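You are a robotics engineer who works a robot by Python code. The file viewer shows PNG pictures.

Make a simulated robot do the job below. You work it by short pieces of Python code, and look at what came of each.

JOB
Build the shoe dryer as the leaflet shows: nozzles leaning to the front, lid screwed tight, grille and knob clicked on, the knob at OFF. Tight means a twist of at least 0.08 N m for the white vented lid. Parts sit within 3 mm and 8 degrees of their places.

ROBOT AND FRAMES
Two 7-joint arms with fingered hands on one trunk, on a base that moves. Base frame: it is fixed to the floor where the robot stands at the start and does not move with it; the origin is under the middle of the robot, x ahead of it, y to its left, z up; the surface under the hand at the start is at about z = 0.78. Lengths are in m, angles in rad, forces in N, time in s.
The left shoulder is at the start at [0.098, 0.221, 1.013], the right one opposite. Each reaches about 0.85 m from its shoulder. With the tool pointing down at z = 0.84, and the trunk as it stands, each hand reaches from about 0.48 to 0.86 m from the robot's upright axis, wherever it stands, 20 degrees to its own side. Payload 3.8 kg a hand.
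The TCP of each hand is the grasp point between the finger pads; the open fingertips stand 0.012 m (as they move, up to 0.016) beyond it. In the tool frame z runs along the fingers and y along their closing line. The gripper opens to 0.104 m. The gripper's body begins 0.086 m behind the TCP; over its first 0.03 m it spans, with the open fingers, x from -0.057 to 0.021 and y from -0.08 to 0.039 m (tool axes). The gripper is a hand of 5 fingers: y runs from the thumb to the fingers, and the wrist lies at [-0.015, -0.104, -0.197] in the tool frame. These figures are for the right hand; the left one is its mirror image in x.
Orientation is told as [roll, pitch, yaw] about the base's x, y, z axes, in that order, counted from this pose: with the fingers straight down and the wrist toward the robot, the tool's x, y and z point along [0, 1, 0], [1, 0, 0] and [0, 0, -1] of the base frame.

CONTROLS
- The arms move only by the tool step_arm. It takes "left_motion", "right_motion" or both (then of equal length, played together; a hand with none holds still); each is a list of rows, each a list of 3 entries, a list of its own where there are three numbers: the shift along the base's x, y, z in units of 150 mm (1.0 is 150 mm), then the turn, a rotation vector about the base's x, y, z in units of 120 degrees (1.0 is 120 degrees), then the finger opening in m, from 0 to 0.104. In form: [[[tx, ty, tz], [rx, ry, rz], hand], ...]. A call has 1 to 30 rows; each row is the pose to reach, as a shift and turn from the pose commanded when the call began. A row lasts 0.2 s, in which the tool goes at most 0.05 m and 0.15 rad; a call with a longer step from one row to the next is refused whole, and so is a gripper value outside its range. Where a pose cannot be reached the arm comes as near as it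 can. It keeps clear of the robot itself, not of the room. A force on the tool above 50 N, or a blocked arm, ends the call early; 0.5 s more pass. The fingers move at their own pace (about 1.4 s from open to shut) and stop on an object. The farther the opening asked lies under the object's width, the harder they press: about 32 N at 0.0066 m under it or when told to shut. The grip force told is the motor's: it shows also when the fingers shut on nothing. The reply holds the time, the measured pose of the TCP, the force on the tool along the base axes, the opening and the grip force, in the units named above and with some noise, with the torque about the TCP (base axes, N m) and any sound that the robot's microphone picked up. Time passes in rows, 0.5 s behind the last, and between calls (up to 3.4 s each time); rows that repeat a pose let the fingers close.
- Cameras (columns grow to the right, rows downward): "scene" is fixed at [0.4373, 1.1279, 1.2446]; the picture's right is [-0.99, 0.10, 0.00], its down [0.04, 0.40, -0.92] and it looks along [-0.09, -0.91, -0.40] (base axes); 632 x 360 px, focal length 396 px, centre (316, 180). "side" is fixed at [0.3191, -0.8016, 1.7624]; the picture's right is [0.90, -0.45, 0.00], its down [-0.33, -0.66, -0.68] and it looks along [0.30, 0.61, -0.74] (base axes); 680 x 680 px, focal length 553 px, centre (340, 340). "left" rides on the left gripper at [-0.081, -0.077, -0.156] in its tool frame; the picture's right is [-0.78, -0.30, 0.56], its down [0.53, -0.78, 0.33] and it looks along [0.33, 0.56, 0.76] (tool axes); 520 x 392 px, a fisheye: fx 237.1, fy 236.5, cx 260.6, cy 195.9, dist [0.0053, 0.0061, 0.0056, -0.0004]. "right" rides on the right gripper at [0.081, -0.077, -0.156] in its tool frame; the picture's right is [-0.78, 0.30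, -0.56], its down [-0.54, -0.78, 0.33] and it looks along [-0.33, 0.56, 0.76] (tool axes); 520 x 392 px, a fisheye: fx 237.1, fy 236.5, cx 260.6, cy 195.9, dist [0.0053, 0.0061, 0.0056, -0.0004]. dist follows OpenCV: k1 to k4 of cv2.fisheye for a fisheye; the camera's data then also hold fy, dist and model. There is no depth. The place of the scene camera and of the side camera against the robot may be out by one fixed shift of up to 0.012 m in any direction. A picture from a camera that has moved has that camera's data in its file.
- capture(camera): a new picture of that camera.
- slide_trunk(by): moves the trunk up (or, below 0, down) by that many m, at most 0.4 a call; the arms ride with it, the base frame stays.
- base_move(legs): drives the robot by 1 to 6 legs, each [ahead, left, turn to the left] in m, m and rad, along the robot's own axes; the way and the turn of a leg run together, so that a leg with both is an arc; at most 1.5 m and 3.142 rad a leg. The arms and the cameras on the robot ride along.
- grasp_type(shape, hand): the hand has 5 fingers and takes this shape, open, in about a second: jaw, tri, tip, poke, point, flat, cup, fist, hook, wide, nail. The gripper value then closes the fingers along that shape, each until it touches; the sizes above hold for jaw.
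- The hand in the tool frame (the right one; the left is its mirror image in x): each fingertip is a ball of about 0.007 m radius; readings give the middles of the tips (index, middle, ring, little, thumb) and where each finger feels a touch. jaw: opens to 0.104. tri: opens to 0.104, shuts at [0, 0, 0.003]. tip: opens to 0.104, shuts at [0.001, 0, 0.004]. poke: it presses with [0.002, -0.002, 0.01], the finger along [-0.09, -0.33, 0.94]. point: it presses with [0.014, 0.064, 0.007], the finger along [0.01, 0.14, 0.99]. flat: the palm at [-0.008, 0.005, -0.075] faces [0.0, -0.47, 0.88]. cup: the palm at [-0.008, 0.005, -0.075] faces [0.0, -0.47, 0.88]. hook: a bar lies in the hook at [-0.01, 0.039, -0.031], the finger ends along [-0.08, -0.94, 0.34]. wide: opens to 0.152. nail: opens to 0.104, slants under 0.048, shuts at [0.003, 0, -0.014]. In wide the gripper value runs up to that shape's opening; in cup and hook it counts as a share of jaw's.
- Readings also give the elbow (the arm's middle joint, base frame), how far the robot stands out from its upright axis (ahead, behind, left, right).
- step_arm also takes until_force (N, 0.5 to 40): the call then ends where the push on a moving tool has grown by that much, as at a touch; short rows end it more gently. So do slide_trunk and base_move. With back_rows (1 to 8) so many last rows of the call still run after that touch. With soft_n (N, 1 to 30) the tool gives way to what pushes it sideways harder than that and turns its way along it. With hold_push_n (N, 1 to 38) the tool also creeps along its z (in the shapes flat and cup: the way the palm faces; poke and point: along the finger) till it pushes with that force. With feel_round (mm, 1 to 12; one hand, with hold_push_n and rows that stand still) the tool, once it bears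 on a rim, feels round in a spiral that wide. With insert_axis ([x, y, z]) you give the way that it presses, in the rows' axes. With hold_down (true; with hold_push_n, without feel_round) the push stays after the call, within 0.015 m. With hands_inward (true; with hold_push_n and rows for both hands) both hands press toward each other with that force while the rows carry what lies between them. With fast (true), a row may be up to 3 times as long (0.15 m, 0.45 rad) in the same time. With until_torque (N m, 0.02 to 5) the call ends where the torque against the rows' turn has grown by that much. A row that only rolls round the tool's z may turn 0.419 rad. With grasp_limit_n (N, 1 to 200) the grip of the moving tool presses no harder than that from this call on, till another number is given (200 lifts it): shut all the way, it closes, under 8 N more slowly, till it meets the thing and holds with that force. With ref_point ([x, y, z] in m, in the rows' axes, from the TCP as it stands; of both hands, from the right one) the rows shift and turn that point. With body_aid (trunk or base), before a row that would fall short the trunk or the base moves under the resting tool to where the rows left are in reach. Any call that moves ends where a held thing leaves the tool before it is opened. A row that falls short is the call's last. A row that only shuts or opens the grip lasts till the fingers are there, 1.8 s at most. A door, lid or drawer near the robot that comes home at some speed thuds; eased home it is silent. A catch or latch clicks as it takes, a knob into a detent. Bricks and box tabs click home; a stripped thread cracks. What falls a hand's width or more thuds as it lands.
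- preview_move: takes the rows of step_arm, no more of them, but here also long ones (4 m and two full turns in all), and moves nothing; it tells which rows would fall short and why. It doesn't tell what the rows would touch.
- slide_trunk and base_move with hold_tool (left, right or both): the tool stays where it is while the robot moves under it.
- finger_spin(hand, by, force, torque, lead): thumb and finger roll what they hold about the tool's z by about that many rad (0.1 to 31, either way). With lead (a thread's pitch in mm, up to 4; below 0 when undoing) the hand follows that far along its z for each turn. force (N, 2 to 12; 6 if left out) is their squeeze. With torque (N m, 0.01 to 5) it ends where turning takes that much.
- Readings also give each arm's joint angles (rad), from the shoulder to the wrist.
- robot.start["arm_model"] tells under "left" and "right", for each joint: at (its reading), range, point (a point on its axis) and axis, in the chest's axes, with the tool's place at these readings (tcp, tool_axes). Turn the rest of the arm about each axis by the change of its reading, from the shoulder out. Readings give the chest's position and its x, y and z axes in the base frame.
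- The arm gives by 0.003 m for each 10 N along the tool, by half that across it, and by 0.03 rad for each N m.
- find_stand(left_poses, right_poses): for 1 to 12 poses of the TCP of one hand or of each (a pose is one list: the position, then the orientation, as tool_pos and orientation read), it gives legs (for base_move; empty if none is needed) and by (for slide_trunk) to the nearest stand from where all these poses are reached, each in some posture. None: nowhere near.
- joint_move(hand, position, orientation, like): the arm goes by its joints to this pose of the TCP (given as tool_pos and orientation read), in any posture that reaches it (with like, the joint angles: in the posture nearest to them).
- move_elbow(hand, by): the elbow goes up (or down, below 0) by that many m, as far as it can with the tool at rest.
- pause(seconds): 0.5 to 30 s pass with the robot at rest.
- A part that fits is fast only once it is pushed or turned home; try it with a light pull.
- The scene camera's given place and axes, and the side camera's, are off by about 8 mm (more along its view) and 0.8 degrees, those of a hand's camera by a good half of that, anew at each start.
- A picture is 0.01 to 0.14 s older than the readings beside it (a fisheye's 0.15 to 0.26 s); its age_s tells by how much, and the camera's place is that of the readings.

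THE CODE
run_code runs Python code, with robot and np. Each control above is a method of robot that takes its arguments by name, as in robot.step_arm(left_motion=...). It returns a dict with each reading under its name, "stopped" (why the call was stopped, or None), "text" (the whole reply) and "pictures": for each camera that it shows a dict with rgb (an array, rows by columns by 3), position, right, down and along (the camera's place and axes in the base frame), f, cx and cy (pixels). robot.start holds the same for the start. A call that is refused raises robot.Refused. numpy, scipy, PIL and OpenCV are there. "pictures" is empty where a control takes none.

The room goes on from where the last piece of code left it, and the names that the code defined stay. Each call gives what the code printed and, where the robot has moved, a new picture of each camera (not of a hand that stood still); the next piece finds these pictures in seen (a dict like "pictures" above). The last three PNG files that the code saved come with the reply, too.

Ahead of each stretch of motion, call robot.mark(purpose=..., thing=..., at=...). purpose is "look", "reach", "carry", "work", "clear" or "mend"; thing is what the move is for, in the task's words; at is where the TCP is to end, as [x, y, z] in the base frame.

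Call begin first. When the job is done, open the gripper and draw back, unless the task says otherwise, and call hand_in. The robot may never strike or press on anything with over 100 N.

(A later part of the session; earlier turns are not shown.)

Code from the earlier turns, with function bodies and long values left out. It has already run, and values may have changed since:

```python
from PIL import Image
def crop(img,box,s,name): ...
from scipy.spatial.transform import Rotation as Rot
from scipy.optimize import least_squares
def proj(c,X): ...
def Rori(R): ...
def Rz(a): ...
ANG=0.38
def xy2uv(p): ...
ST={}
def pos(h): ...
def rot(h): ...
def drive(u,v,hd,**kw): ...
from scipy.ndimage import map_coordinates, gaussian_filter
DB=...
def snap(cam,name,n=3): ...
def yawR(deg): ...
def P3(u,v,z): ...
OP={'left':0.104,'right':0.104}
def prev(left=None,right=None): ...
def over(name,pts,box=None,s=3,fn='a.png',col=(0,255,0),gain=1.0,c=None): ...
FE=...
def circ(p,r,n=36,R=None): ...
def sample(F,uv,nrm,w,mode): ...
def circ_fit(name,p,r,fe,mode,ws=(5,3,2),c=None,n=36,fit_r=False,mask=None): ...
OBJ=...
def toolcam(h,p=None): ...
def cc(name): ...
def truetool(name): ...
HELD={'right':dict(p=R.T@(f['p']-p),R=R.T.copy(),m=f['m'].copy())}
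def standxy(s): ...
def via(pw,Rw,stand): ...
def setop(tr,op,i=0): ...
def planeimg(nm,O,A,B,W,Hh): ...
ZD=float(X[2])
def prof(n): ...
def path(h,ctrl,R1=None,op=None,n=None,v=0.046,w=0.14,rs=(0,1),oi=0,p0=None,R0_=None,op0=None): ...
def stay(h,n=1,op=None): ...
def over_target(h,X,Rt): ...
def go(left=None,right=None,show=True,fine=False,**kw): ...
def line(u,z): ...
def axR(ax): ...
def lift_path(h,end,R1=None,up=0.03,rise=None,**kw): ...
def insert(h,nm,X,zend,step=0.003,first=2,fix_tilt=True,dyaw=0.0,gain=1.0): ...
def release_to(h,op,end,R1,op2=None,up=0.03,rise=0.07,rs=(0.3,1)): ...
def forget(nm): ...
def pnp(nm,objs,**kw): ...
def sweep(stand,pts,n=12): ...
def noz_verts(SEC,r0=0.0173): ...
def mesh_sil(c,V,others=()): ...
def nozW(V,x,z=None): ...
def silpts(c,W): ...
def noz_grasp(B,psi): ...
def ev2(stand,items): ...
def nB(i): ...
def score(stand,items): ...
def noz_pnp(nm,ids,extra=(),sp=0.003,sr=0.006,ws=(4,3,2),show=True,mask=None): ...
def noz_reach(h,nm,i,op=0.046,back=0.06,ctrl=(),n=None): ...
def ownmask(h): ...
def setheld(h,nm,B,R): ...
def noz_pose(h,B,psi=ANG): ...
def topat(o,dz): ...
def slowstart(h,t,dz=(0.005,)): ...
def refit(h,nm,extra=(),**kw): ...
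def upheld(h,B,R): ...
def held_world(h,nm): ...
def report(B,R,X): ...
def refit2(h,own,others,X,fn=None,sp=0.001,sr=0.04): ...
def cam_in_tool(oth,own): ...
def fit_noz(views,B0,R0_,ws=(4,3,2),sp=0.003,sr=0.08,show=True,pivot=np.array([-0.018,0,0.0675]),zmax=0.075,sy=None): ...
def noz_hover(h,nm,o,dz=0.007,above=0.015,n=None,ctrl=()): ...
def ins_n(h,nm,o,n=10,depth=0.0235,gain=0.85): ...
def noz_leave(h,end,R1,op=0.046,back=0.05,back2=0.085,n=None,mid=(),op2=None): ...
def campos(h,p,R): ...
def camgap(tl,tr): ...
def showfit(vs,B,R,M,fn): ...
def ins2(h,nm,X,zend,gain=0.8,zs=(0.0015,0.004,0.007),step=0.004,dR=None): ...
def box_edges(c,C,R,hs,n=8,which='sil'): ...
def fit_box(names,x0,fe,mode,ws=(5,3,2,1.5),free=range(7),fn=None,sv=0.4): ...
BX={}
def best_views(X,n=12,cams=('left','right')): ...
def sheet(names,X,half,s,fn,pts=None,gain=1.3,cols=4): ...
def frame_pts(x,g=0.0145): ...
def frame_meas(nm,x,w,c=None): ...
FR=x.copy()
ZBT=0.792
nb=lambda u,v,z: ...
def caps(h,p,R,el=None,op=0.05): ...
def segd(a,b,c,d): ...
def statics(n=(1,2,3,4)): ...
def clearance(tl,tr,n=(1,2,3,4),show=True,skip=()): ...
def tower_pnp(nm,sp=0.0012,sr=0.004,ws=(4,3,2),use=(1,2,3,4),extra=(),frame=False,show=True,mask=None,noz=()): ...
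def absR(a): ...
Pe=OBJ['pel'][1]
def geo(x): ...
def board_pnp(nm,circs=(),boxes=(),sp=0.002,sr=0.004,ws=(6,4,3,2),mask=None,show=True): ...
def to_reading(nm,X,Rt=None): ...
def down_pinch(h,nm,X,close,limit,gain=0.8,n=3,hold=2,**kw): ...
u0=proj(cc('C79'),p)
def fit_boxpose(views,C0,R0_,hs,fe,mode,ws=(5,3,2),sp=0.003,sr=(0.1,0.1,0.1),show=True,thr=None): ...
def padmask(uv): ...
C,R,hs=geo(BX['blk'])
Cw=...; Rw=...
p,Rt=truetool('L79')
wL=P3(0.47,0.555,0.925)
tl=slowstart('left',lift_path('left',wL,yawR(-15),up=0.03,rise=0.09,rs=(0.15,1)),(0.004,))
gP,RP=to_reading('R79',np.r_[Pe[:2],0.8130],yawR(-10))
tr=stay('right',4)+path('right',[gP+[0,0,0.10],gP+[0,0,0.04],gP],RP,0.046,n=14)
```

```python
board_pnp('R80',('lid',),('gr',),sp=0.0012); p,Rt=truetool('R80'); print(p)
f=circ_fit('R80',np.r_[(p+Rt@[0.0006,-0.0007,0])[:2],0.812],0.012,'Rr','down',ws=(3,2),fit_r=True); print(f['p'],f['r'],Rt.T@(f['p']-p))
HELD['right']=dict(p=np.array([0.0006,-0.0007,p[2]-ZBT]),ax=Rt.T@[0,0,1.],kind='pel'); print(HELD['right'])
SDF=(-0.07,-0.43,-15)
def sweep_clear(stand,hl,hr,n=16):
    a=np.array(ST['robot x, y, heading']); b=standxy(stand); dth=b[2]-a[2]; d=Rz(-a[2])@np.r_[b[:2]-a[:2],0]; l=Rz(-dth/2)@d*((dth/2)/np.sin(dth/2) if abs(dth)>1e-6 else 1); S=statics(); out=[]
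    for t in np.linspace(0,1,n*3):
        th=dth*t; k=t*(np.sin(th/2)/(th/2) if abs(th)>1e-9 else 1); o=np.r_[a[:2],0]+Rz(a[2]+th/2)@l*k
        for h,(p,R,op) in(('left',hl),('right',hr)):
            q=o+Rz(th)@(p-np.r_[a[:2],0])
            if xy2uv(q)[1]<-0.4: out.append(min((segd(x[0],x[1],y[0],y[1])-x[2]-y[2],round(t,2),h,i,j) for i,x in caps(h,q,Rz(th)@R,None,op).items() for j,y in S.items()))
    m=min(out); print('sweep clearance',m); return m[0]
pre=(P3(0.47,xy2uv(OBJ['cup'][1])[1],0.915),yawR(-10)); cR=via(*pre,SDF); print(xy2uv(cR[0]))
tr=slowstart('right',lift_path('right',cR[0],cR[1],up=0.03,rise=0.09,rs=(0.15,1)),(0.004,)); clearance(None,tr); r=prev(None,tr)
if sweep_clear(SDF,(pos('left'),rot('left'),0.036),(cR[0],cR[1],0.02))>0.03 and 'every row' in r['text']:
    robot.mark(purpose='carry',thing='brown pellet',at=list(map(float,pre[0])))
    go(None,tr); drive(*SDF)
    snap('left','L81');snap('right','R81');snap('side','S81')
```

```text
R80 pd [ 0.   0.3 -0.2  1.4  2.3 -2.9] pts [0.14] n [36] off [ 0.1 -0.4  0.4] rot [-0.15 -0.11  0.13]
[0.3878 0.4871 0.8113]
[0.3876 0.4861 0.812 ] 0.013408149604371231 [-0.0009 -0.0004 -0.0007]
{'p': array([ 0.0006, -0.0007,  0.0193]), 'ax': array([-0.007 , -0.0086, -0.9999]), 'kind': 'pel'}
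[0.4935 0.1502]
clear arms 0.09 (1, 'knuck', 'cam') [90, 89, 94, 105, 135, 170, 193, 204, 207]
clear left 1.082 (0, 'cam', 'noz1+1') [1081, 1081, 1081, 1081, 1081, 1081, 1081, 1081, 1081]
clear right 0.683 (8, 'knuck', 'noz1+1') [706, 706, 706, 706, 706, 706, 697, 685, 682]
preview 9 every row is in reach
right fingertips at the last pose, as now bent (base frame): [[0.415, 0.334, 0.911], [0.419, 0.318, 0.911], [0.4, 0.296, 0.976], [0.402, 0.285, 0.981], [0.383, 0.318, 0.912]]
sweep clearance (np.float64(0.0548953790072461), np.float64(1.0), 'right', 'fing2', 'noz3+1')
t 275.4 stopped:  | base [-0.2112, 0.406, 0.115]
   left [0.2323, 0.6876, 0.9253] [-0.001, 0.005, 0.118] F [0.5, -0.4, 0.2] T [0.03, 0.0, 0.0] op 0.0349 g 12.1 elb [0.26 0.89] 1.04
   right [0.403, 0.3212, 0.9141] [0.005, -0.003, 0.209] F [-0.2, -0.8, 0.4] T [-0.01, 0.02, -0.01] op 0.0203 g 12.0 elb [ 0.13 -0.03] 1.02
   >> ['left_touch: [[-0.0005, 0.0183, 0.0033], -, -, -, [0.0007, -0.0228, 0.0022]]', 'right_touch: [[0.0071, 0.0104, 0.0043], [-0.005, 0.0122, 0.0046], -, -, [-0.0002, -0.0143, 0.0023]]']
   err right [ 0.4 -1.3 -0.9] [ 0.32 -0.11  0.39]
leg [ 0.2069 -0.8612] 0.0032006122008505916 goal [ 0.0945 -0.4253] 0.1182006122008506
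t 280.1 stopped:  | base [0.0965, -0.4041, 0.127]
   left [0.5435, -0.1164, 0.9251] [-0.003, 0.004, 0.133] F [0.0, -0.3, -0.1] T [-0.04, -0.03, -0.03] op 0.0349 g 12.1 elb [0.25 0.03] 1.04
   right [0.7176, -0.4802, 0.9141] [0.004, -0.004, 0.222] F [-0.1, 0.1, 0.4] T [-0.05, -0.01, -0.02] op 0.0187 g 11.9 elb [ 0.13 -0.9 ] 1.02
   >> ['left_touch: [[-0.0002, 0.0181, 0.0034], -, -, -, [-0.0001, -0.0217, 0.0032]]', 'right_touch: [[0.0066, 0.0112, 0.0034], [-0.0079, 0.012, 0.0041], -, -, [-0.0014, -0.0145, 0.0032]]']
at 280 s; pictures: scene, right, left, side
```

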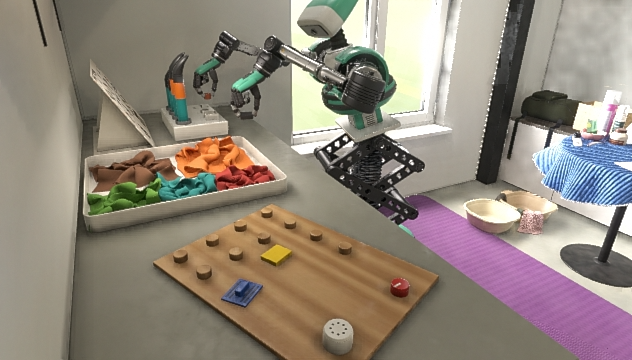

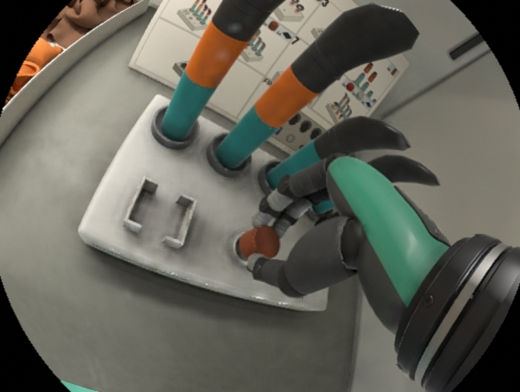

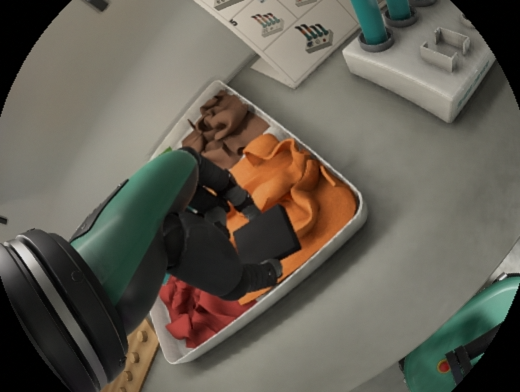

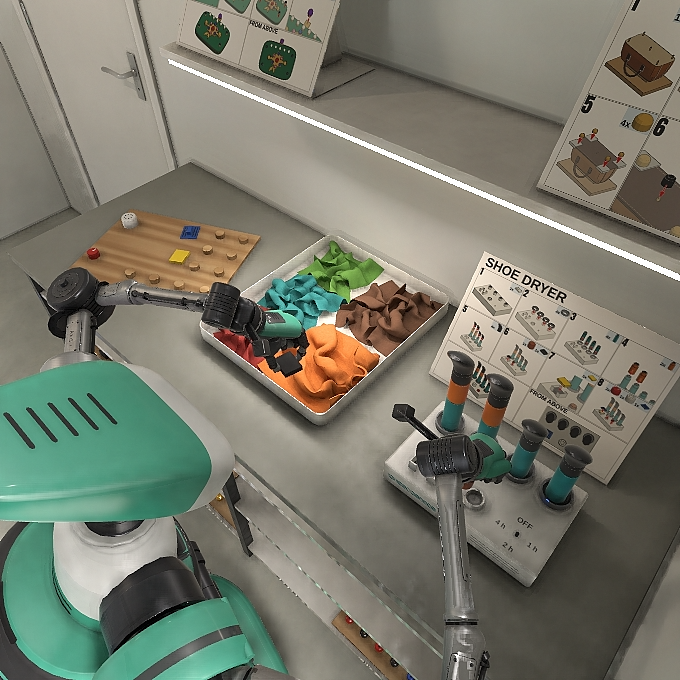

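```python
snap('right','R81'); tower_pnp('R81',use=(1,2),frame=True,sp=0.0015)
def cylpts(C,ax,r,H): R=axR(ax); return np.vstack([circ(C,r,24,R)[0],circ(C+ax*H,r,24,R)[0]])
over('R81',[cylpts(HELD['right']['p'],HELD['right']['ax'],0.0125,0.02)],(210,200,310,290),9,'a.png',gain=1.6,c=toolcam('right'))
cupX=OBJ['cup'][1].copy(); cupX[1]=-0.4953
Rt=yawR(-10); g,Rt=to_reading('R81',over_target('right',cupX+[0,0,0.007],Rt),Rt)
tr=path('right',[g+[0,0,0.018],g],Rt,n=6); clearance(None,tr)
robot.mark(purpose='carry',thing='brown pellet',at=list(map(float,g-[0,0,0.016])))
go(None,tr); snap('right','R82'); M=tower_pnp('R82',use=(1,2),frame=True); p,R=truetool('R82'); print('pellet-cup',np.round((p+R@HELD['right']['p']-cupX)*1000,1))
over('R82',[np.vstack(M),circ(cupX,0.0149)[0],cylpts(p+R@HELD['right']['p'],R@HELD['right']['ax'],0.0125,0.02)],(80,100,320,300),4,'b.png',gain=1.3)
```

```text
R81 pd [ 1.   0.3  1.5 -1.3  0.3 -1.7] n [31, 24] 0 [30] med 0.14 off [ 1.1 -1.4 -0.7] rot [-0.11  0.06  0.03]
clear arms 0.212 (0, 'cam', 'cam') [211, 220, 227, 231, 233, 233]
clear left 0.271 (0, 'knuck', 'noz1+1') [271, 271, 271, 271, 271, 271]
clear right 0.042 (1, 'fing2', 'noz3+1') [44, 42, 43, 44, 46, 47]
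t 281.7 stopped:  | base [0.0964, -0.404, 0.127]
   left [0.5437, -0.1169, 0.9252] [-0.001, 0.004, 0.131] F [0.3, 0.7, 0.1] T [0.02, 0.0, 0.02] op 0.0349 g 12.1 elb [0.25 0.03] 1.04
   right [0.7376, -0.4961, 0.8721] [0.006, -0.003, 0.203] F [0.0, -0.9, 0.0] T [0.02, -0.01, 0.0] op 0.0187 g 12.3 elb [ 0.12 -0.9 ] 1.0
   >> ['left_touch: [[-0.0005, 0.0179, 0.0045], -, -, -, [0.0007, -0.0219, 0.0023]]', 'right_touch: [[0.0065, 0.0105, 0.0041], [-0.0067, 0.0117, 0.0037], -, -, [-0.0008, -0.0146, 0.0034]]']
   err right [ 0.7 -1.8 -1.5] [ 0.26 -0.04 -0.11]
R82 pd [ 0.2 -0.5 -0.3 -0.4 -0.3 -2.9] n [31, 30] 0 [30] med 0.17 off [0.2 0.2 0.5] rot [-0.1   0.06  0.12]
pellet-cup [-0.2 -0.1  6.6]
at 282 s; pictures: scene, right, side, a.png, b.png
```

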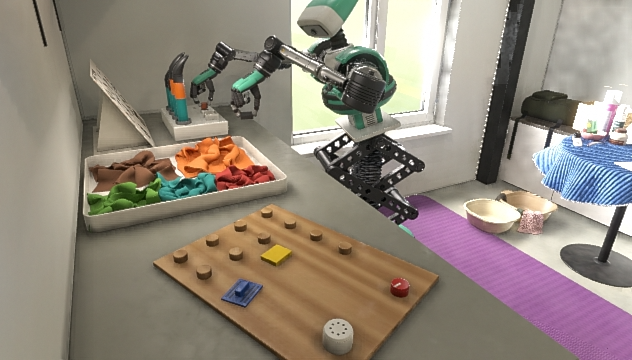

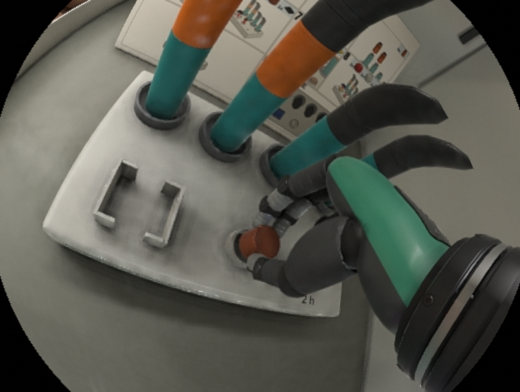

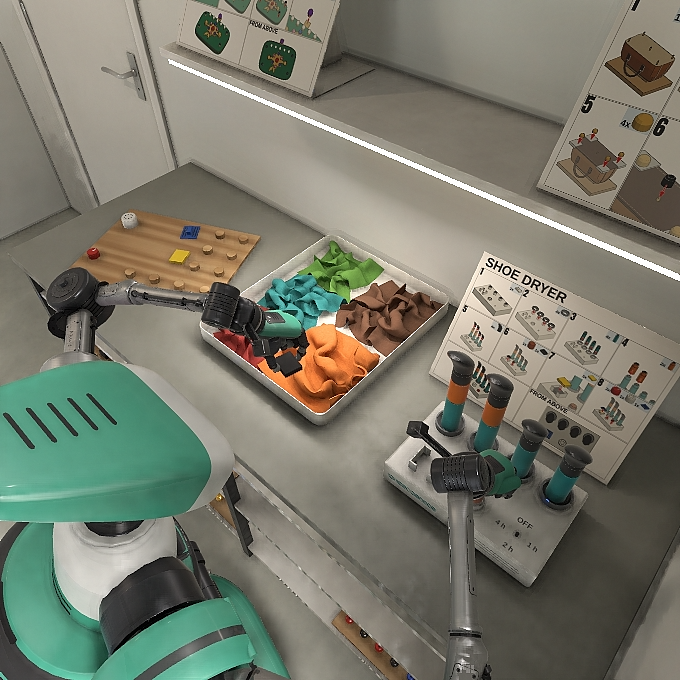

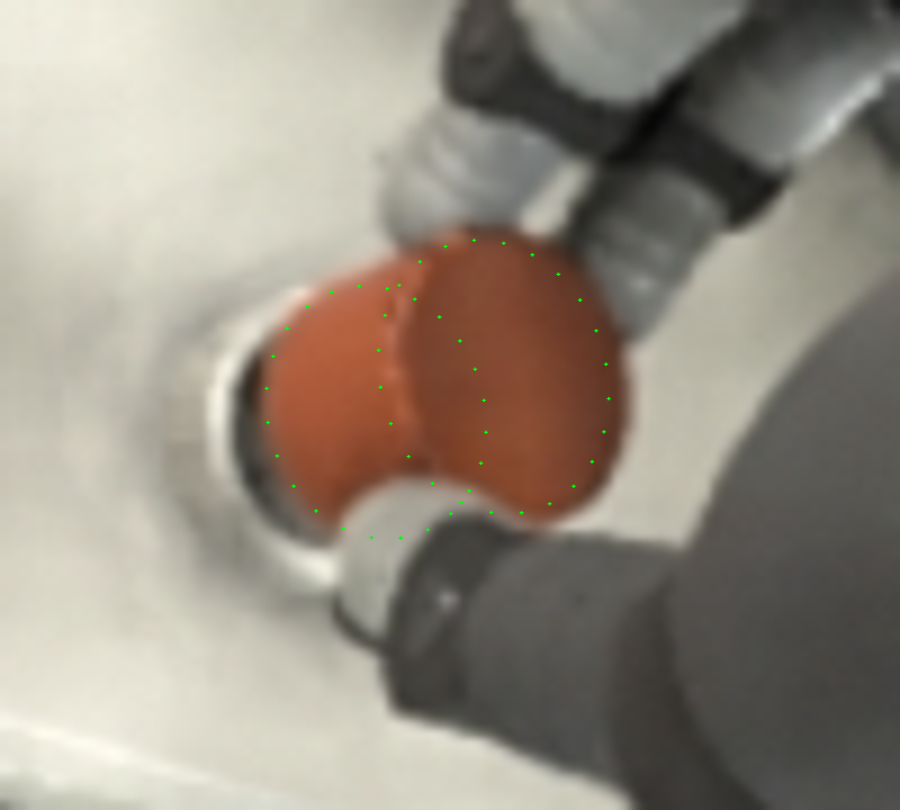

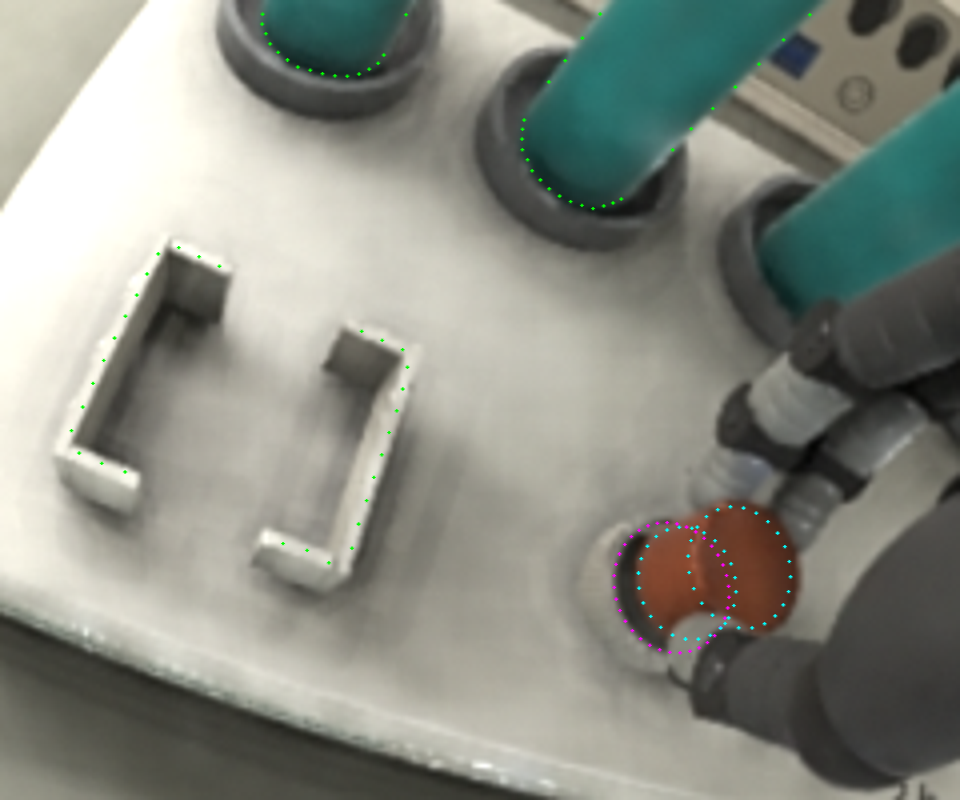

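```python
tr=ins2('right','R82',cupX,0.8345,gain=0.5,zs=(0.004,),step=0.004)
robot.mark(purpose='carry',thing='brown pellet',at=list(map(float,tr[-1][0])))
z0=pos('right')[2]; go(None,tr,fine=True,until_force=2.5); print('down',z0-pos('right')[2])
snap('right','R83'); tower_pnp('R83',use=(1,2),frame=True); p,R=truetool('R83'); print('pellet-cup',np.round((p+R@HELD['right']['p']-cupX)*1000,1))
over('R83',[circ(cupX,0.0149)[0]],(190,180,320,300),7,'b.png',gain=1.3)
```

```text
offset [ 0.1  0.  -3.3] drop 0.0188
t 283.3 stopped: stopped in row 5 (right hand): the force on the tool changed by as much as was asked; the commanded pose now l | base [0.0964, -0.404, 0.127]
   left [0.5437, -0.1169, 0.925] [-0.001, 0.004, 0.131] F [0.4, 0.1, -1.3] T [0.0, 0.01, -0.03] op 0.0349 g 11.3 elb [0.25 0.03] 1.04
   right [0.7396, -0.4955, 0.858] [0.005, -0.003, 0.203] F [0.7, 0.0, 0.3] T [0.01, 0.0, 0.02] op 0.018 g 12.1 elb [ 0.12 -0.9 ] 1.0
   >> ['left_touch: [[0.0004, 0.0184, 0.0041], -, -, -, [0.0002, -0.0221, 0.0023]]', 'right_touch: [[0.0065, 0.0111, 0.0042], [-0.0076, 0.0114, 0.0039], -, -, [-0.0009, -0.0144, 0.0034]]']
   err right [1.9 0.6 4.7] [-0.06 -0.01 -0.  ]
down 0.014100000000000001
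R83 pd [-0.4 -0.5 -1.5 -0.  -0.5 -2.2] n [30, 28] 0 [29] med 0.22 off [-0.7  0.9  1.1] rot [-0.06  0.05  0.1 ]
pellet-cup [ 0.9  1.3 -6.9]
at 283 s; pictures: scene, right, side, b.png
```

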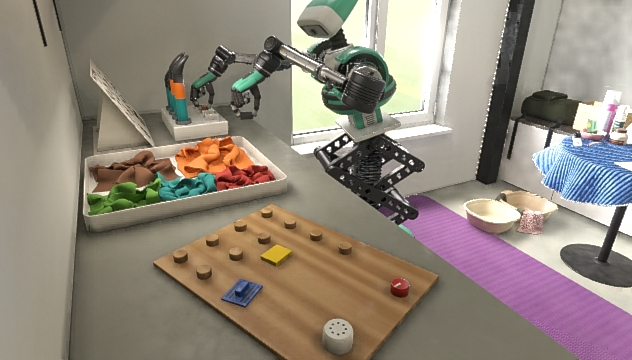

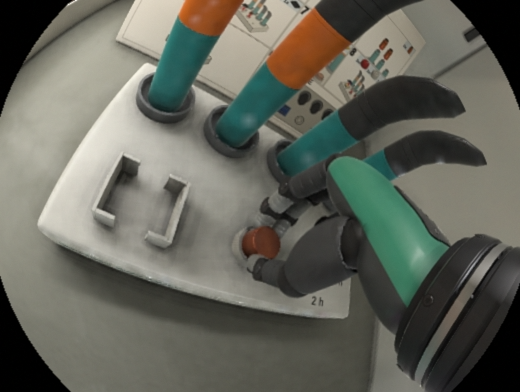

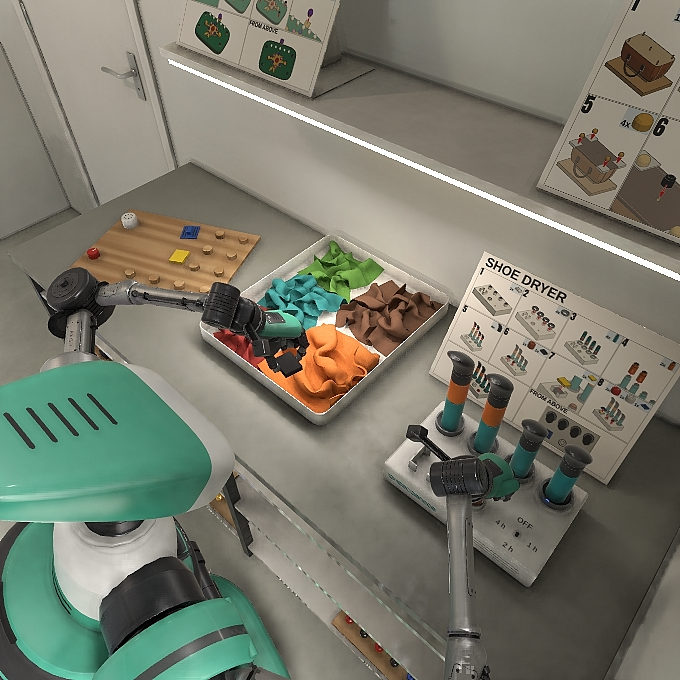

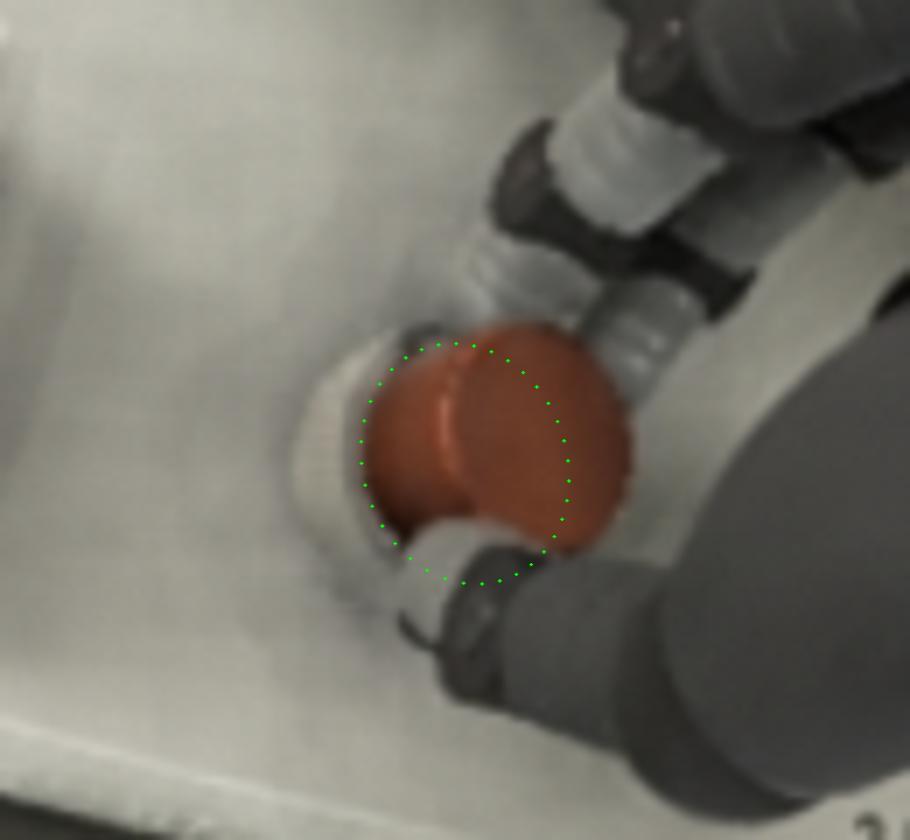

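```python
snap('left','L83')
def refit_pad(names,fe='sl',mode='up',thr=7.5,fn='a.png',extra=()):
    H=HELD['left']; vs=[(n_,toolcam('left'),padmask,True) for n_ in names]+list(extra)
    C,R,M=fit_boxpose(vs,H['p'],H['R'],H['hs'],fe,mode,thr=thr,sp=0.001,sr=(0.05,0.02,0.03),ws=(3,2,1.5)); ims=[]
    for v,m in zip(vs,M):
        u0=proj(v[1],C); hf=45 if v[3] else 25; ims.append(over(v[0],[box_edges(v[1],C,R,H['hs'])[1],m],(int(u0[0])-hf,int(u0[1])-hf,int(u0[0])+hf,int(u0[1])+hf),225//hf,None,gain=1.8))
    Image.fromarray(np.hstack(ims)).save(fn); return C,R
C,R=refit_pad(['L80']); C,R=refit_pad(['L81']); C,R=refit_pad(['L80','L81','L83']); print(C,R)
HELD['left'].update(p=C,R=R,ax=R[:,2])
def pad_pose(h,Cw,yaw=None):
    Rt=Rz(FR[2] if yaw is None else yaw)@HELD[h]['R'].T; return np.array(Cw,float)-Rt@HELD[h]['p'],Rt
gF,RF=pad_pose('left',np.r_[FR[:2],FR[5]+0.005+0.008]); print(gF,Rori(RF))
pR=P3(0.455,-0.875,0.925)
tr=stay('right',1,0.044)+path('right',[pos('right')+[0,0,0.02],pos('right')+[0,0,0.05]-Rz(ANG)@[0.02,0,0],pR],yawR(-10),0.044,op0=0.044,n=9)
gF2=gF+[-0.001,0.001,0.001]
tl=stay('left',3)+path('left',[gF2+[0,0,0.05]+Rz(ANG)@[-0.015,0.03,0],gF2+[0,0,0.025],gF2],RF,n=13,rs=(0,0.75))
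clearance(tl,tr); prev(tl,tr)
```

```text
n [16] med 0.18 dC [-0.1  0.6  0.6] drot [-0.7  1.5  0.6] sd [0.5 0.8 1.5 2.3 2.7 1.1]
n [15] med 0.17 dC [-0.1  0.7  0.4] drot [-1.3  0.9  0.6] sd [0.5 0.7 1.2 3.5 2.4 1. ]
n [16, 15, 15] med 0.11 dC [-0.   0.7  0.6] drot [-0.   3.   1.1] sd [0.5 0.7 1.5 1.7 2.1 0.7]
[ 0.0001 -0.0015  0.0051] [[ 0.024   0.9995 -0.0217]
 [ 0.9978 -0.0226  0.0619]
 [ 0.0614 -0.0231 -0.9978]]
[ 0.7012 -0.4025  0.8767] [-0.0217 -0.062   0.3588]
clear arms 0.033 (12, 'cam', 'cam') [237, 236, 231, 243, 246, 232, 212, 183, 145, 102, 62, 36, 32, 35, 38, 38]
clear left 0.043 (15, 'fing2', 'tower1') [270, 270, 270, 262, 240, 203, 166, 132, 101, 72, 54, 47, 43, 43, 43, 43]
clear right 0.032 (0, 'fing2', 'tower3') [31, 32, 41, 46, 54, 54, 59, 64, 68, 68, 68, 68, 68, 68, 68, 68]
preview 16 every row is in reach
left fingertips at the last pose, as now bent (base frame): [[0.721, -0.393, 0.875], [0.69, -0.394, 0.936], [0.682, -0.379, 0.941], [0.677, -0.368, 0.947], [0.675, -0.41, 0.873]]
right fingertips at the last pose, as now bent (base frame): [[0.759, -0.633, 0.921], [0.763, -0.651, 0.921], [0.747, -0.67, 0.991], [0.749, -0.681, 0.996], [0.726, -0.649, 0.923]]
at 283 s; pictures: scene, side, a.png
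```

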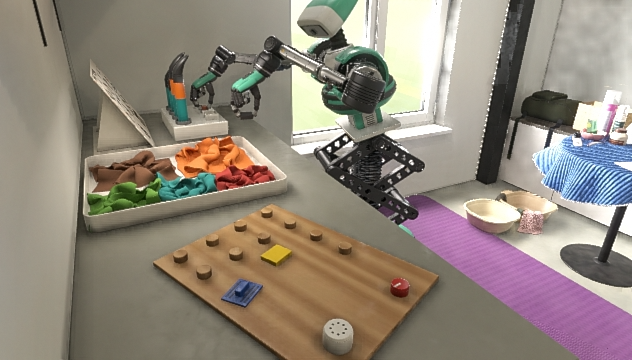

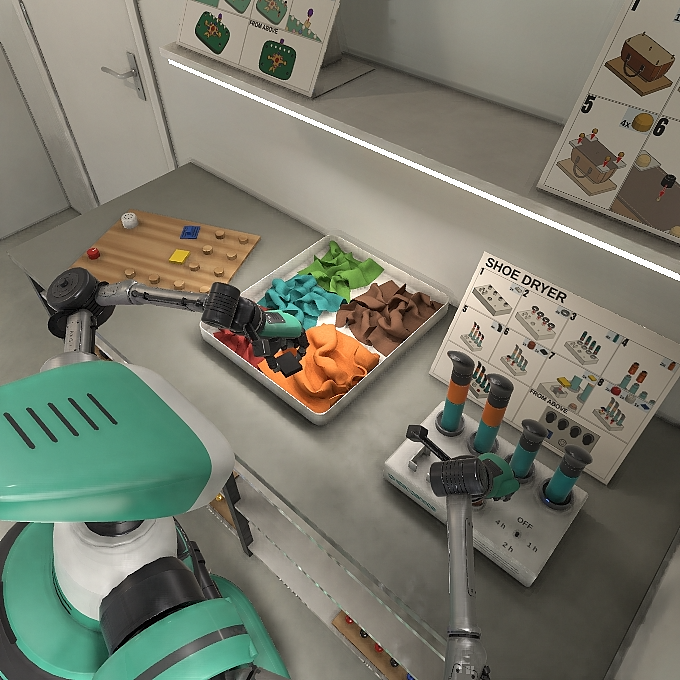

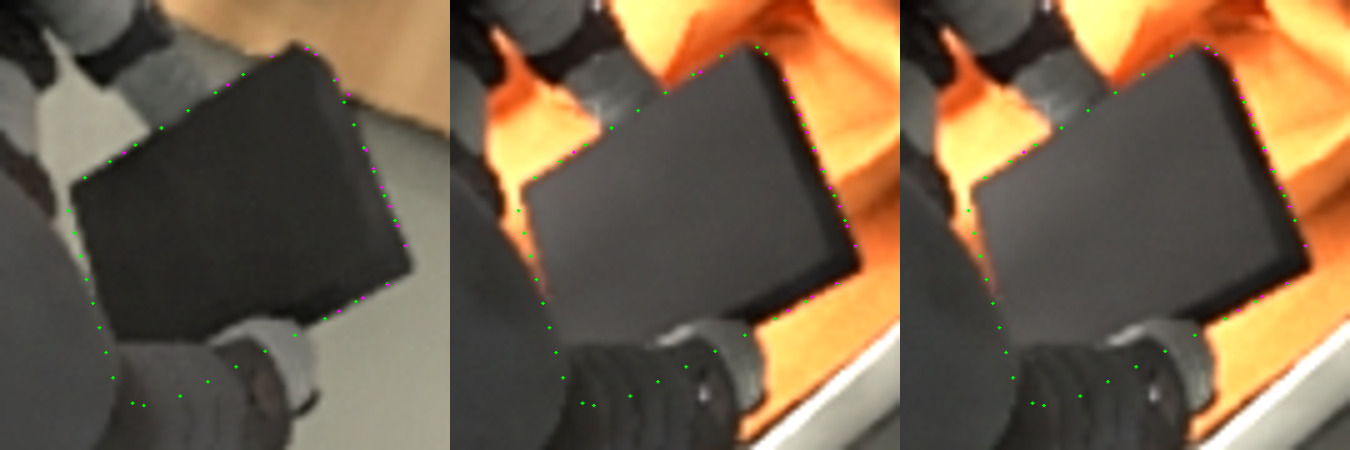

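```python
def padmask(uv): return ~(((uv[:,0]<284)&(uv[:,1]>257))|((uv[:,0]<242)&(uv[:,1]>247))|((uv[:,0]<262)&(uv[:,0]>247)&(uv[:,1]<225)))
C,R,hs=geo(BX['blk']); Cw,Rw,M=fit_boxpose([('L79',cc('L79'),padmask,True),('C79',cc('C79'),None,False)],C+[-0.0019,0.0025,0],R,hs,'sl','up',thr=7,sr=(0.003,0.003,0.1),ws=(3,2,1.5))
p,Rt=truetool('L79'); HELD['left']=dict(p=Rt.T@(Cw-p),R=Rt.T@Rw,ax=(Rt.T@Rw)[:,2],hs=hs,kind='blk'); print(HELD['left'])
def refit_pad(names,fe='sl',mode='up',thr=7.0,fn='a.png',extra=(),sr=(0.03,0.008,0.03)):
    H=HELD['left']; vs=[(n_,toolcam('left'),padmask,True) for n_ in names]+list(extra)
    C,R,M=fit_boxpose(vs,H['p'],H['R'],H['hs'],fe,mode,thr=thr,sp=0.001,sr=sr,ws=(3,2,1.5)); ims=[]
    for v,m in zip(vs,M):
        u0=proj(v[1],C); hf=45 if v[3] else 25; ims.append(over(v[0],[box_edges(v[1],C,R,H['hs'])[1],m],(int(u0[0])-hf,int(u0[1])-hf,int(u0[0])+hf,int(u0[1])+hf),225//hf,None,gain=1.8))
    Image.fromarray(np.hstack(ims)).save(fn); return C,R
for n_ in('L79','L80','L81'): refit_pad([n_])
C,R=refit_pad(['L79','L80','L81','L83']); print(C,R)
```

```text
n [20, 29] med 0.15 dC [ 0.2 -0.2 -0.5] drot [ 0.   0.  -0.9] sd [0.8 0.4 1.2 0.2 0.2 0.6]
{'p': array([ 0.0001, -0.002 ,  0.0049]), 'R': array([[-0.0115,  0.9999, -0.0016],
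       [ 0.9999,  0.0115,  0.01  ],
       [ 0.01  , -0.0015, -0.9999]]), 'ax': array([-0.0016,  0.01  , -0.9999]), 'hs': array([0.02 , 0.025, 0.005]), 'kind': 'blk'}
n [20] med 0.10 dC [0.1 0.2 0.4] drot [-0.7 -0.  -0.1] sd [0.4 0.6 1.  1.4 0.5 0.7]
n [23] med 0.09 dC [0.2 0.9 1.5] drot [-0.9  0.1  0.6] sd [0.5 0.8 1.3 1.3 0.5 0.7]
n [20] med 0.14 dC [0.1 0.8 0.8] drot [-2.   0.1  0.8] sd [0.7 0.7 1.6 2.  0.5 0.6]
n [20, 23, 21, 21] med 0.11 dC [0.9 1.7 2.8] drot [0.1 0.1 0.9] sd [0.3 0.4 0.8 0.8 0.5 0.3]
[ 0.001  -0.0003  0.0077] [[ 0.0034  1.     -0.0029]
 [ 0.9999 -0.0034  0.0116]
 [ 0.0116 -0.0029 -0.9999]]
at 283 s; pictures: a.png
```

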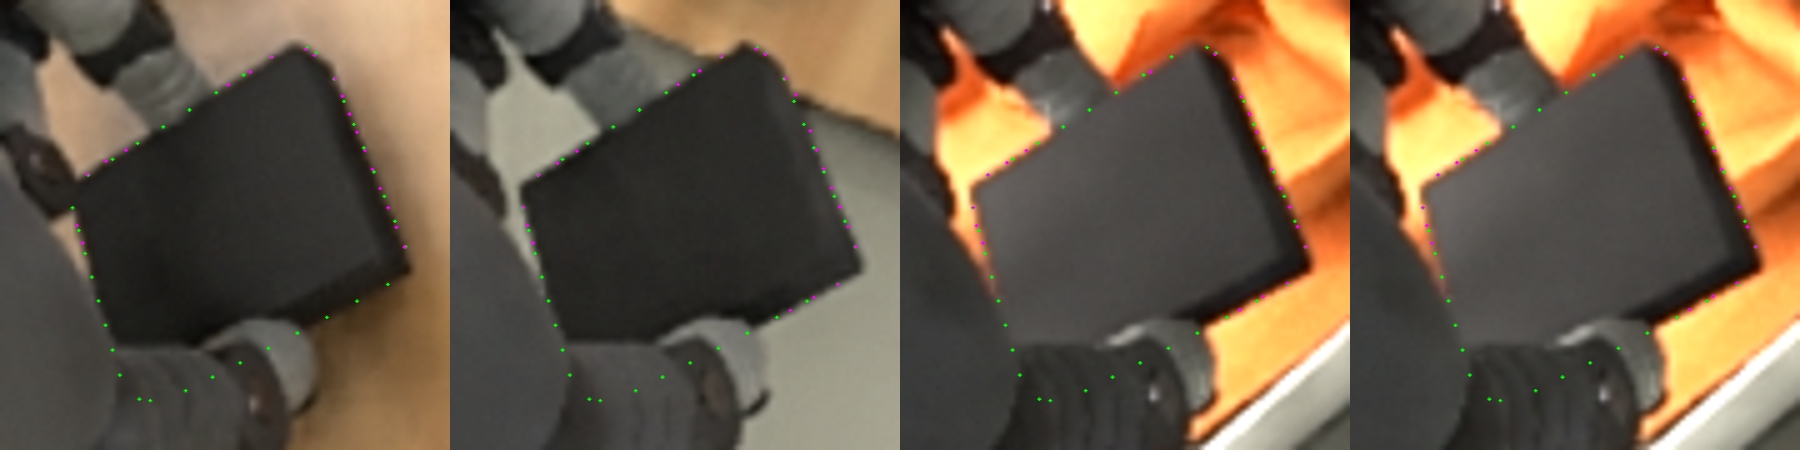

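```python
HELD['left'].update(p=np.array([0.0001,-0.002,0.0048]),R=HELD['left']['R']@Rz(np.radians(0.55)))
gF,RF=pad_pose('left',np.r_[FR[:2],FR[5]+0.005+0.008]); gF2=gF+[-0.001,0.001,0.001]
tl=stay('left',3)+path('left',[gF2+[0,0,0.05]+Rz(ANG)@[-0.015,0.03,0],gF2+[0,0,0.025],gF2],RF,n=13,rs=(0,0.75))
robot.mark(purpose='carry',thing='black pad',at=list(map(float,gF2)))
go(tl,tr)
snap('left','L84');snap('right','R84');snap('side','S84')
crop(DB['L84']['rgb'],(180,60,520,340),3,'a.png');crop(DB['R84']['rgb'],(0,40,280,280),3.5,'b.png');crop(DB['S84']['rgb'],(380,400,560,560),5,'c.png')
```

```text
t 288.0 stopped:  | base [0.0964, -0.404, 0.127]
   left [0.7021, -0.4024, 0.8778] [0.001, -0.009, 0.381] F [0.4, 0.4, 1.0] T [-0.01, -0.02, 0.02] op 0.0349 g 12.1 elb [ 0.37 -0.29] 1.05
   right [0.7455, -0.6442, 0.9256] [-0.004, 0.002, 0.206] F [-0.4, 0.1, 0.1] T [0.0, 0.01, 0.02] op 0.0445 g 0.1 elb [ 0.04 -0.94] 1.02
   >> ['left_touch: [[0.0004, 0.0191, 0.0037], -, -, -, [-0.0012, -0.0217, 0.0039]]']
   err left [ 1.2 -1.1  0.5] [ 0.12  0.11 -0.13]
   err right [-1.6 -0.4  0.6] [-0.25  0.07  0.03]
at 288 s; pictures: scene, right, left, side, a.png, b.png, c.png
```

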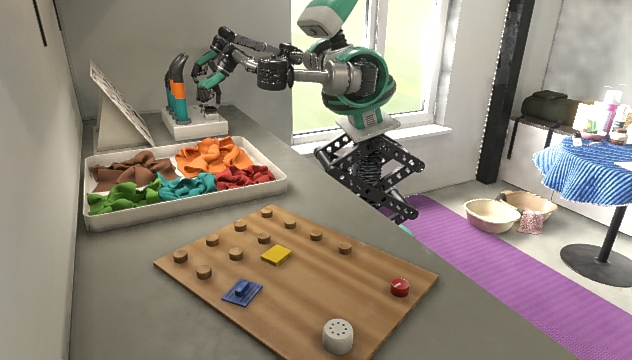

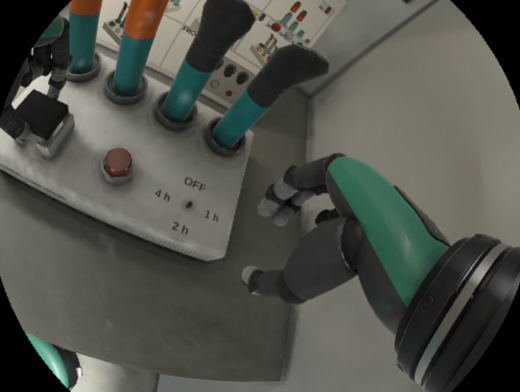

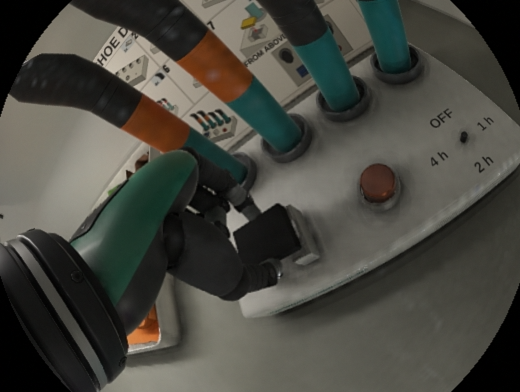

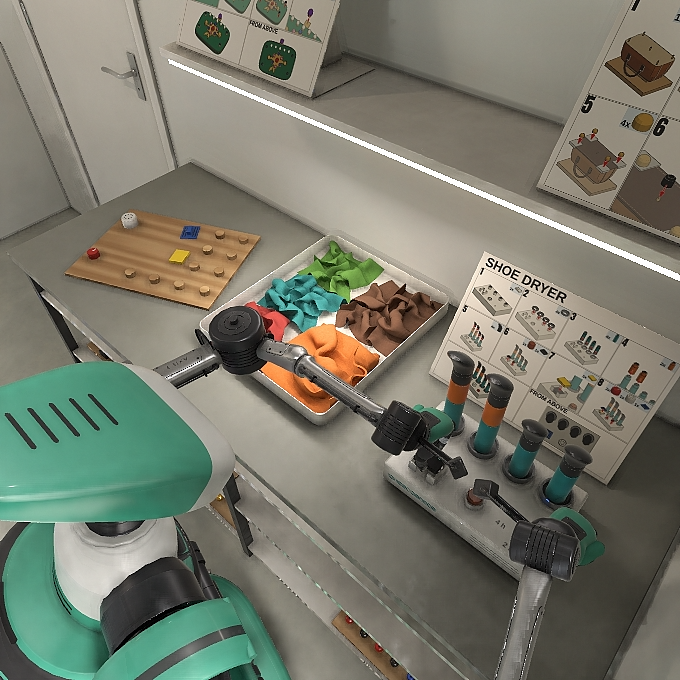

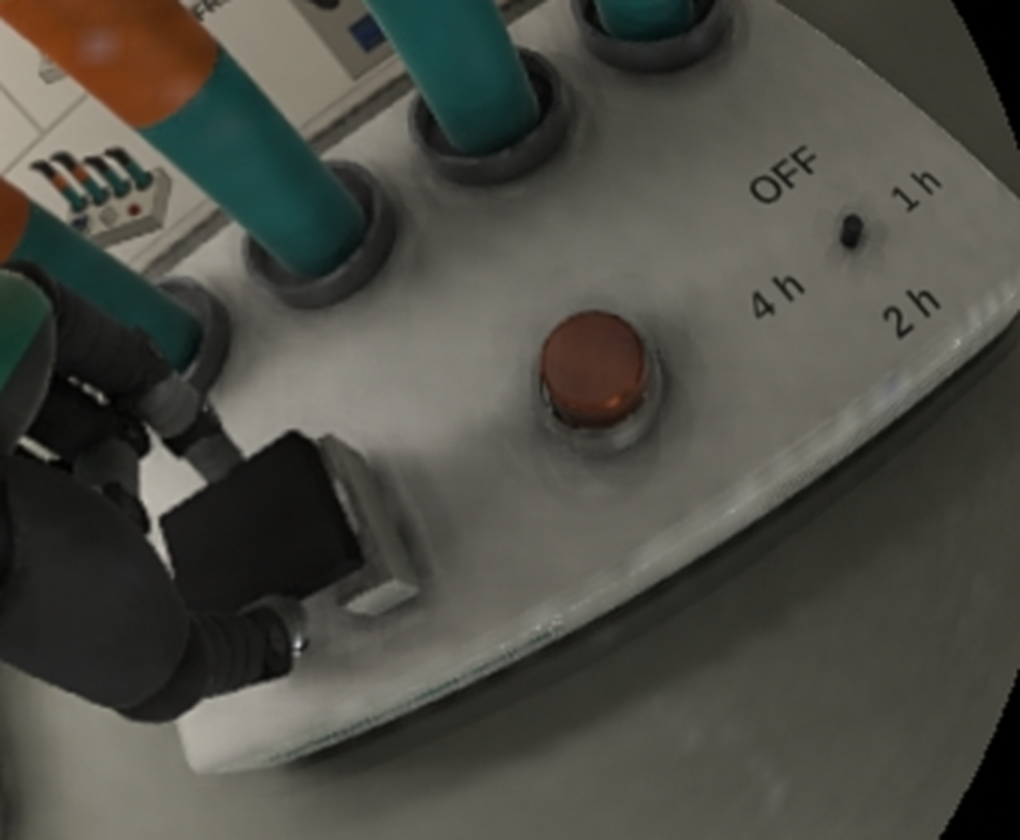

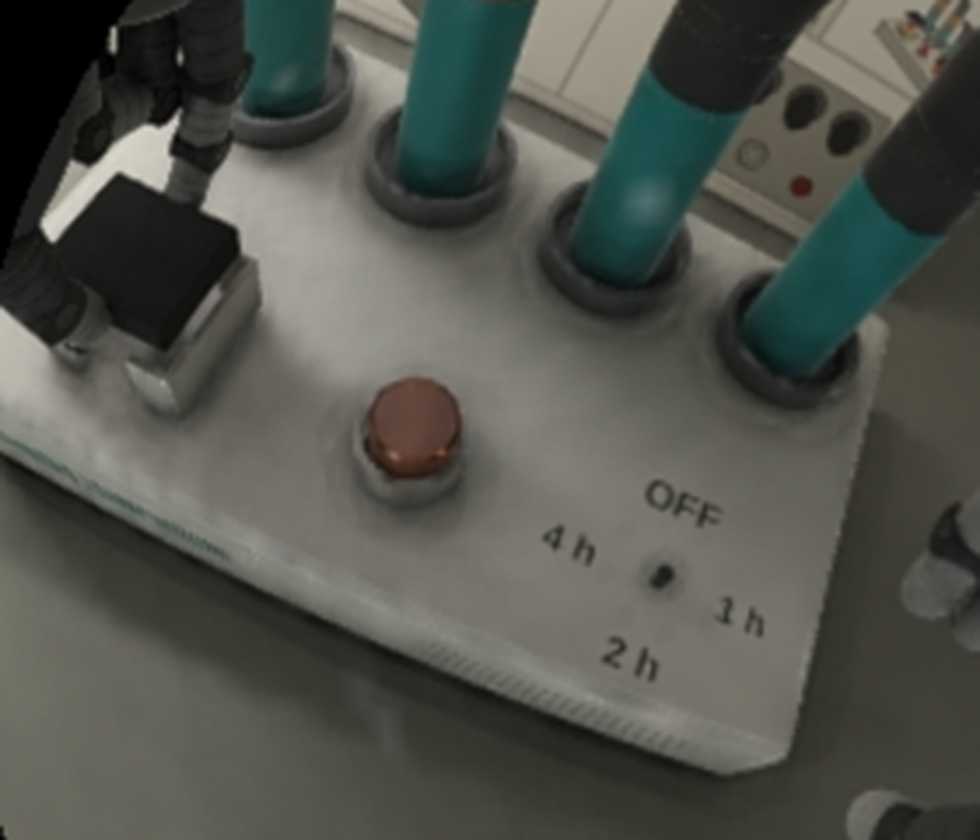

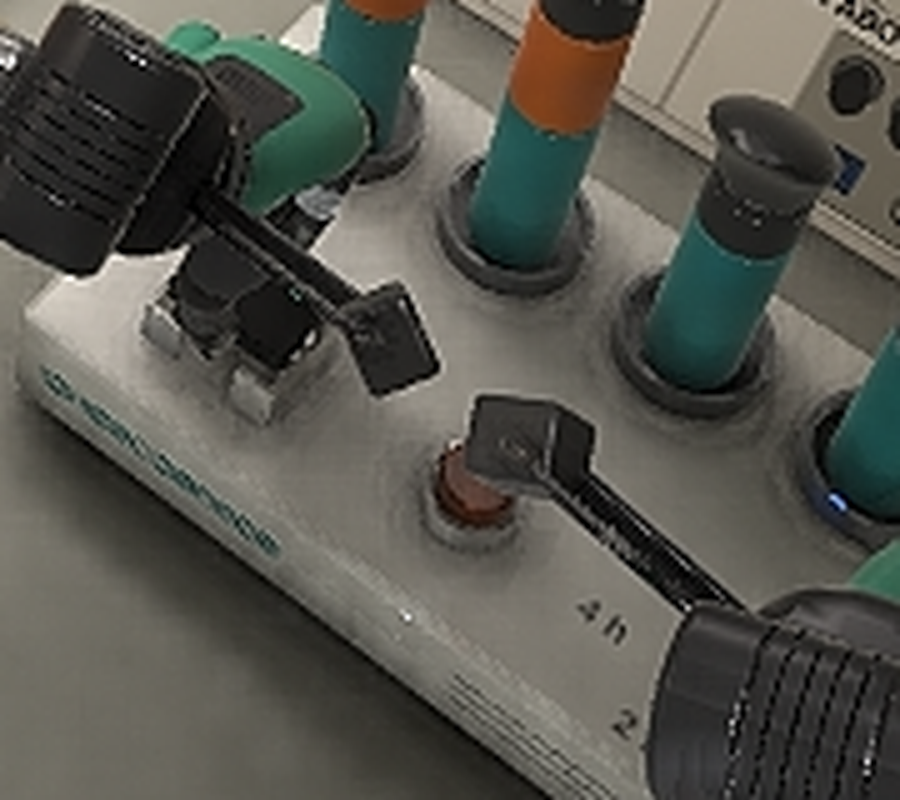

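```python
SHF=np.array([0.764,-0.58,ZD]); 
def text_centroid(nm,X,half=(0.0075,0.0135),it=2,z=None):
    X=np.array(X,float)
    for _ in range(it):
        a,b=half; A=Rz(ANG)@[2*a,0,0]; B=Rz(ANG)@[0,2*b,0]; im=planeimg(nm,X-A/2-B/2,A,B,40,64).mean(-1); bg=np.percentile(im,70)
        w=np.clip((bg-im)/bg-0.08,0,None)
        if w.sum()<5: return None
        i,j=np.meshgrid((np.arange(40)+.5)/40-.5,(np.arange(64)+.5)/64-.5); X=X+A*(w*i).sum()/w.sum()+B*(w*j).sum()/w.sum()
    return X
TX={'OFF':SHF+Rz(ANG)@[0.031,0,0],'1h':SHF+Rz(ANG)@[0,-0.031,0],'2h':SHF+Rz(ANG)@[-0.031,0,0],'4h':SHF+Rz(ANG)@[0,0.031,0]}
good=['L24','R13','L37','R45','L36','R44','R35','R34','R66','R33','R58','R59']
for k in TX:
    P=np.array([q for q in (text_centroid(n_,TX[k],it=4) for n_ in good if np.hypot(*(proj(cc(n_),TX[k])-[260.6,195.9]))<245 and proj(cc(n_),TX[k])[1]<375) if q is not None]); m=np.median(P,0); print(k,len(P),np.round(m,4),np.round((P-m)[:,:2]*1000,1).tolist()); TX[k]=m
# shaft silhouette
def cyl_outline(c,base,r,H,n=28):
    P=np.vstack([circ(base,r,72)[0],circ(base+[0,0,H],r,72)[0]]); U=proj(c,P); a=np.arange(n)*2*np.pi/n; nr=np.stack([np.cos(a),np.sin(a)],-1); i=np.argmax(U@nr.T,0); return U[i],nr
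x=np.array([0.764,-0.58,0.003,0.010]); Fs={n_:FE['sl'](DB[n_]['rgb']) for n_ in good}
for w in(3,2,1.5):
    D=[]
    for n_ in good:
        uv,nr=cyl_outline(cc(n_),np.r_[x[:2],ZD],x[2],x[3]); d,st=sample(Fs[n_],uv,nr,w,'up'); D.append((cc(n_),uv+d[:,None]*nr,nr,st>0.3*np.percentile(st,70)))
    s=least_squares(lambda y:np.concatenate([np.sum((cyl_outline(c,np.r_[y[:2],ZD],y[2],y[3])[0]-m)*nr,1)[ok] for c,m,nr,ok in D]),x,x_scale=0.001,loss='soft_l1',f_scale=0.4,diff_step=1e-5); x=s.x; print(np.round(x,4),np.median(np.abs(s.fun)))
SHF=np.r_[x[:2],ZD]; SHH=x[3]; print('shaft',SHF,xy2uv(SHF),'OFF dir',np.degrees(np.arctan2(*(TX['OFF']-SHF)[1::-1])-ANG))
```

```text
OFF 12 [ 0.7922 -0.5697  0.8343] [[-0.2, 0.3], [0.1, -0.1], [-0.1, -0.0], [-0.2, 0.5], [-0.2, 0.5], [0.1, 0.3], [0.1, -0.1], [-0.1, 0.0], [0.7, -0.5], [-0.1, -0.2], [0.6, 0.0], [0.4, -0.1]]
1h 10 [ 0.7764 -0.611   0.8343] [[0.2, -0.1], [0.0, 0.0], [-0.2, 0.7], [-0.0, 0.6], [0.1, 0.6], [-0.0, -0.2], [0.1, -0.0], [0.3, 0.4], [-0.0, -0.1], [-0.1, -0.2]]
2h 5 [ 0.7395 -0.5916  0.8343] [[-0.2, -0.4], [0.0, 0.0], [0.3, -0.1], [0.4, 0.0], [-0.1, 0.2]]
4h 12 [ 0.7535 -0.5531  0.8343] [[-0.2, 0.0], [0.2, -0.5], [-0.0, -0.2], [-0.0, 0.1], [0.2, -0.0], [0.1, 0.3], [0.0, -0.4], [-0.0, -0.3], [0.5, 0.1], [-0.0, -0.2], [-0.2, 0.0], [0.3, 0.1]]
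[ 0.7653 -0.5817  0.0023  0.0091] 0.2802206954158957
[ 0.7653 -0.5817  0.0025  0.0095] 0.2528323943918649
[ 0.7653 -0.5817  0.0025  0.0096] 0.25524247187358134
shaft [ 0.7653 -0.5817  0.8343] [ 0.4949 -0.8241] OFF dir 2.3582013697037048
at 288 s; pictures: none, as the robot has not moved
```

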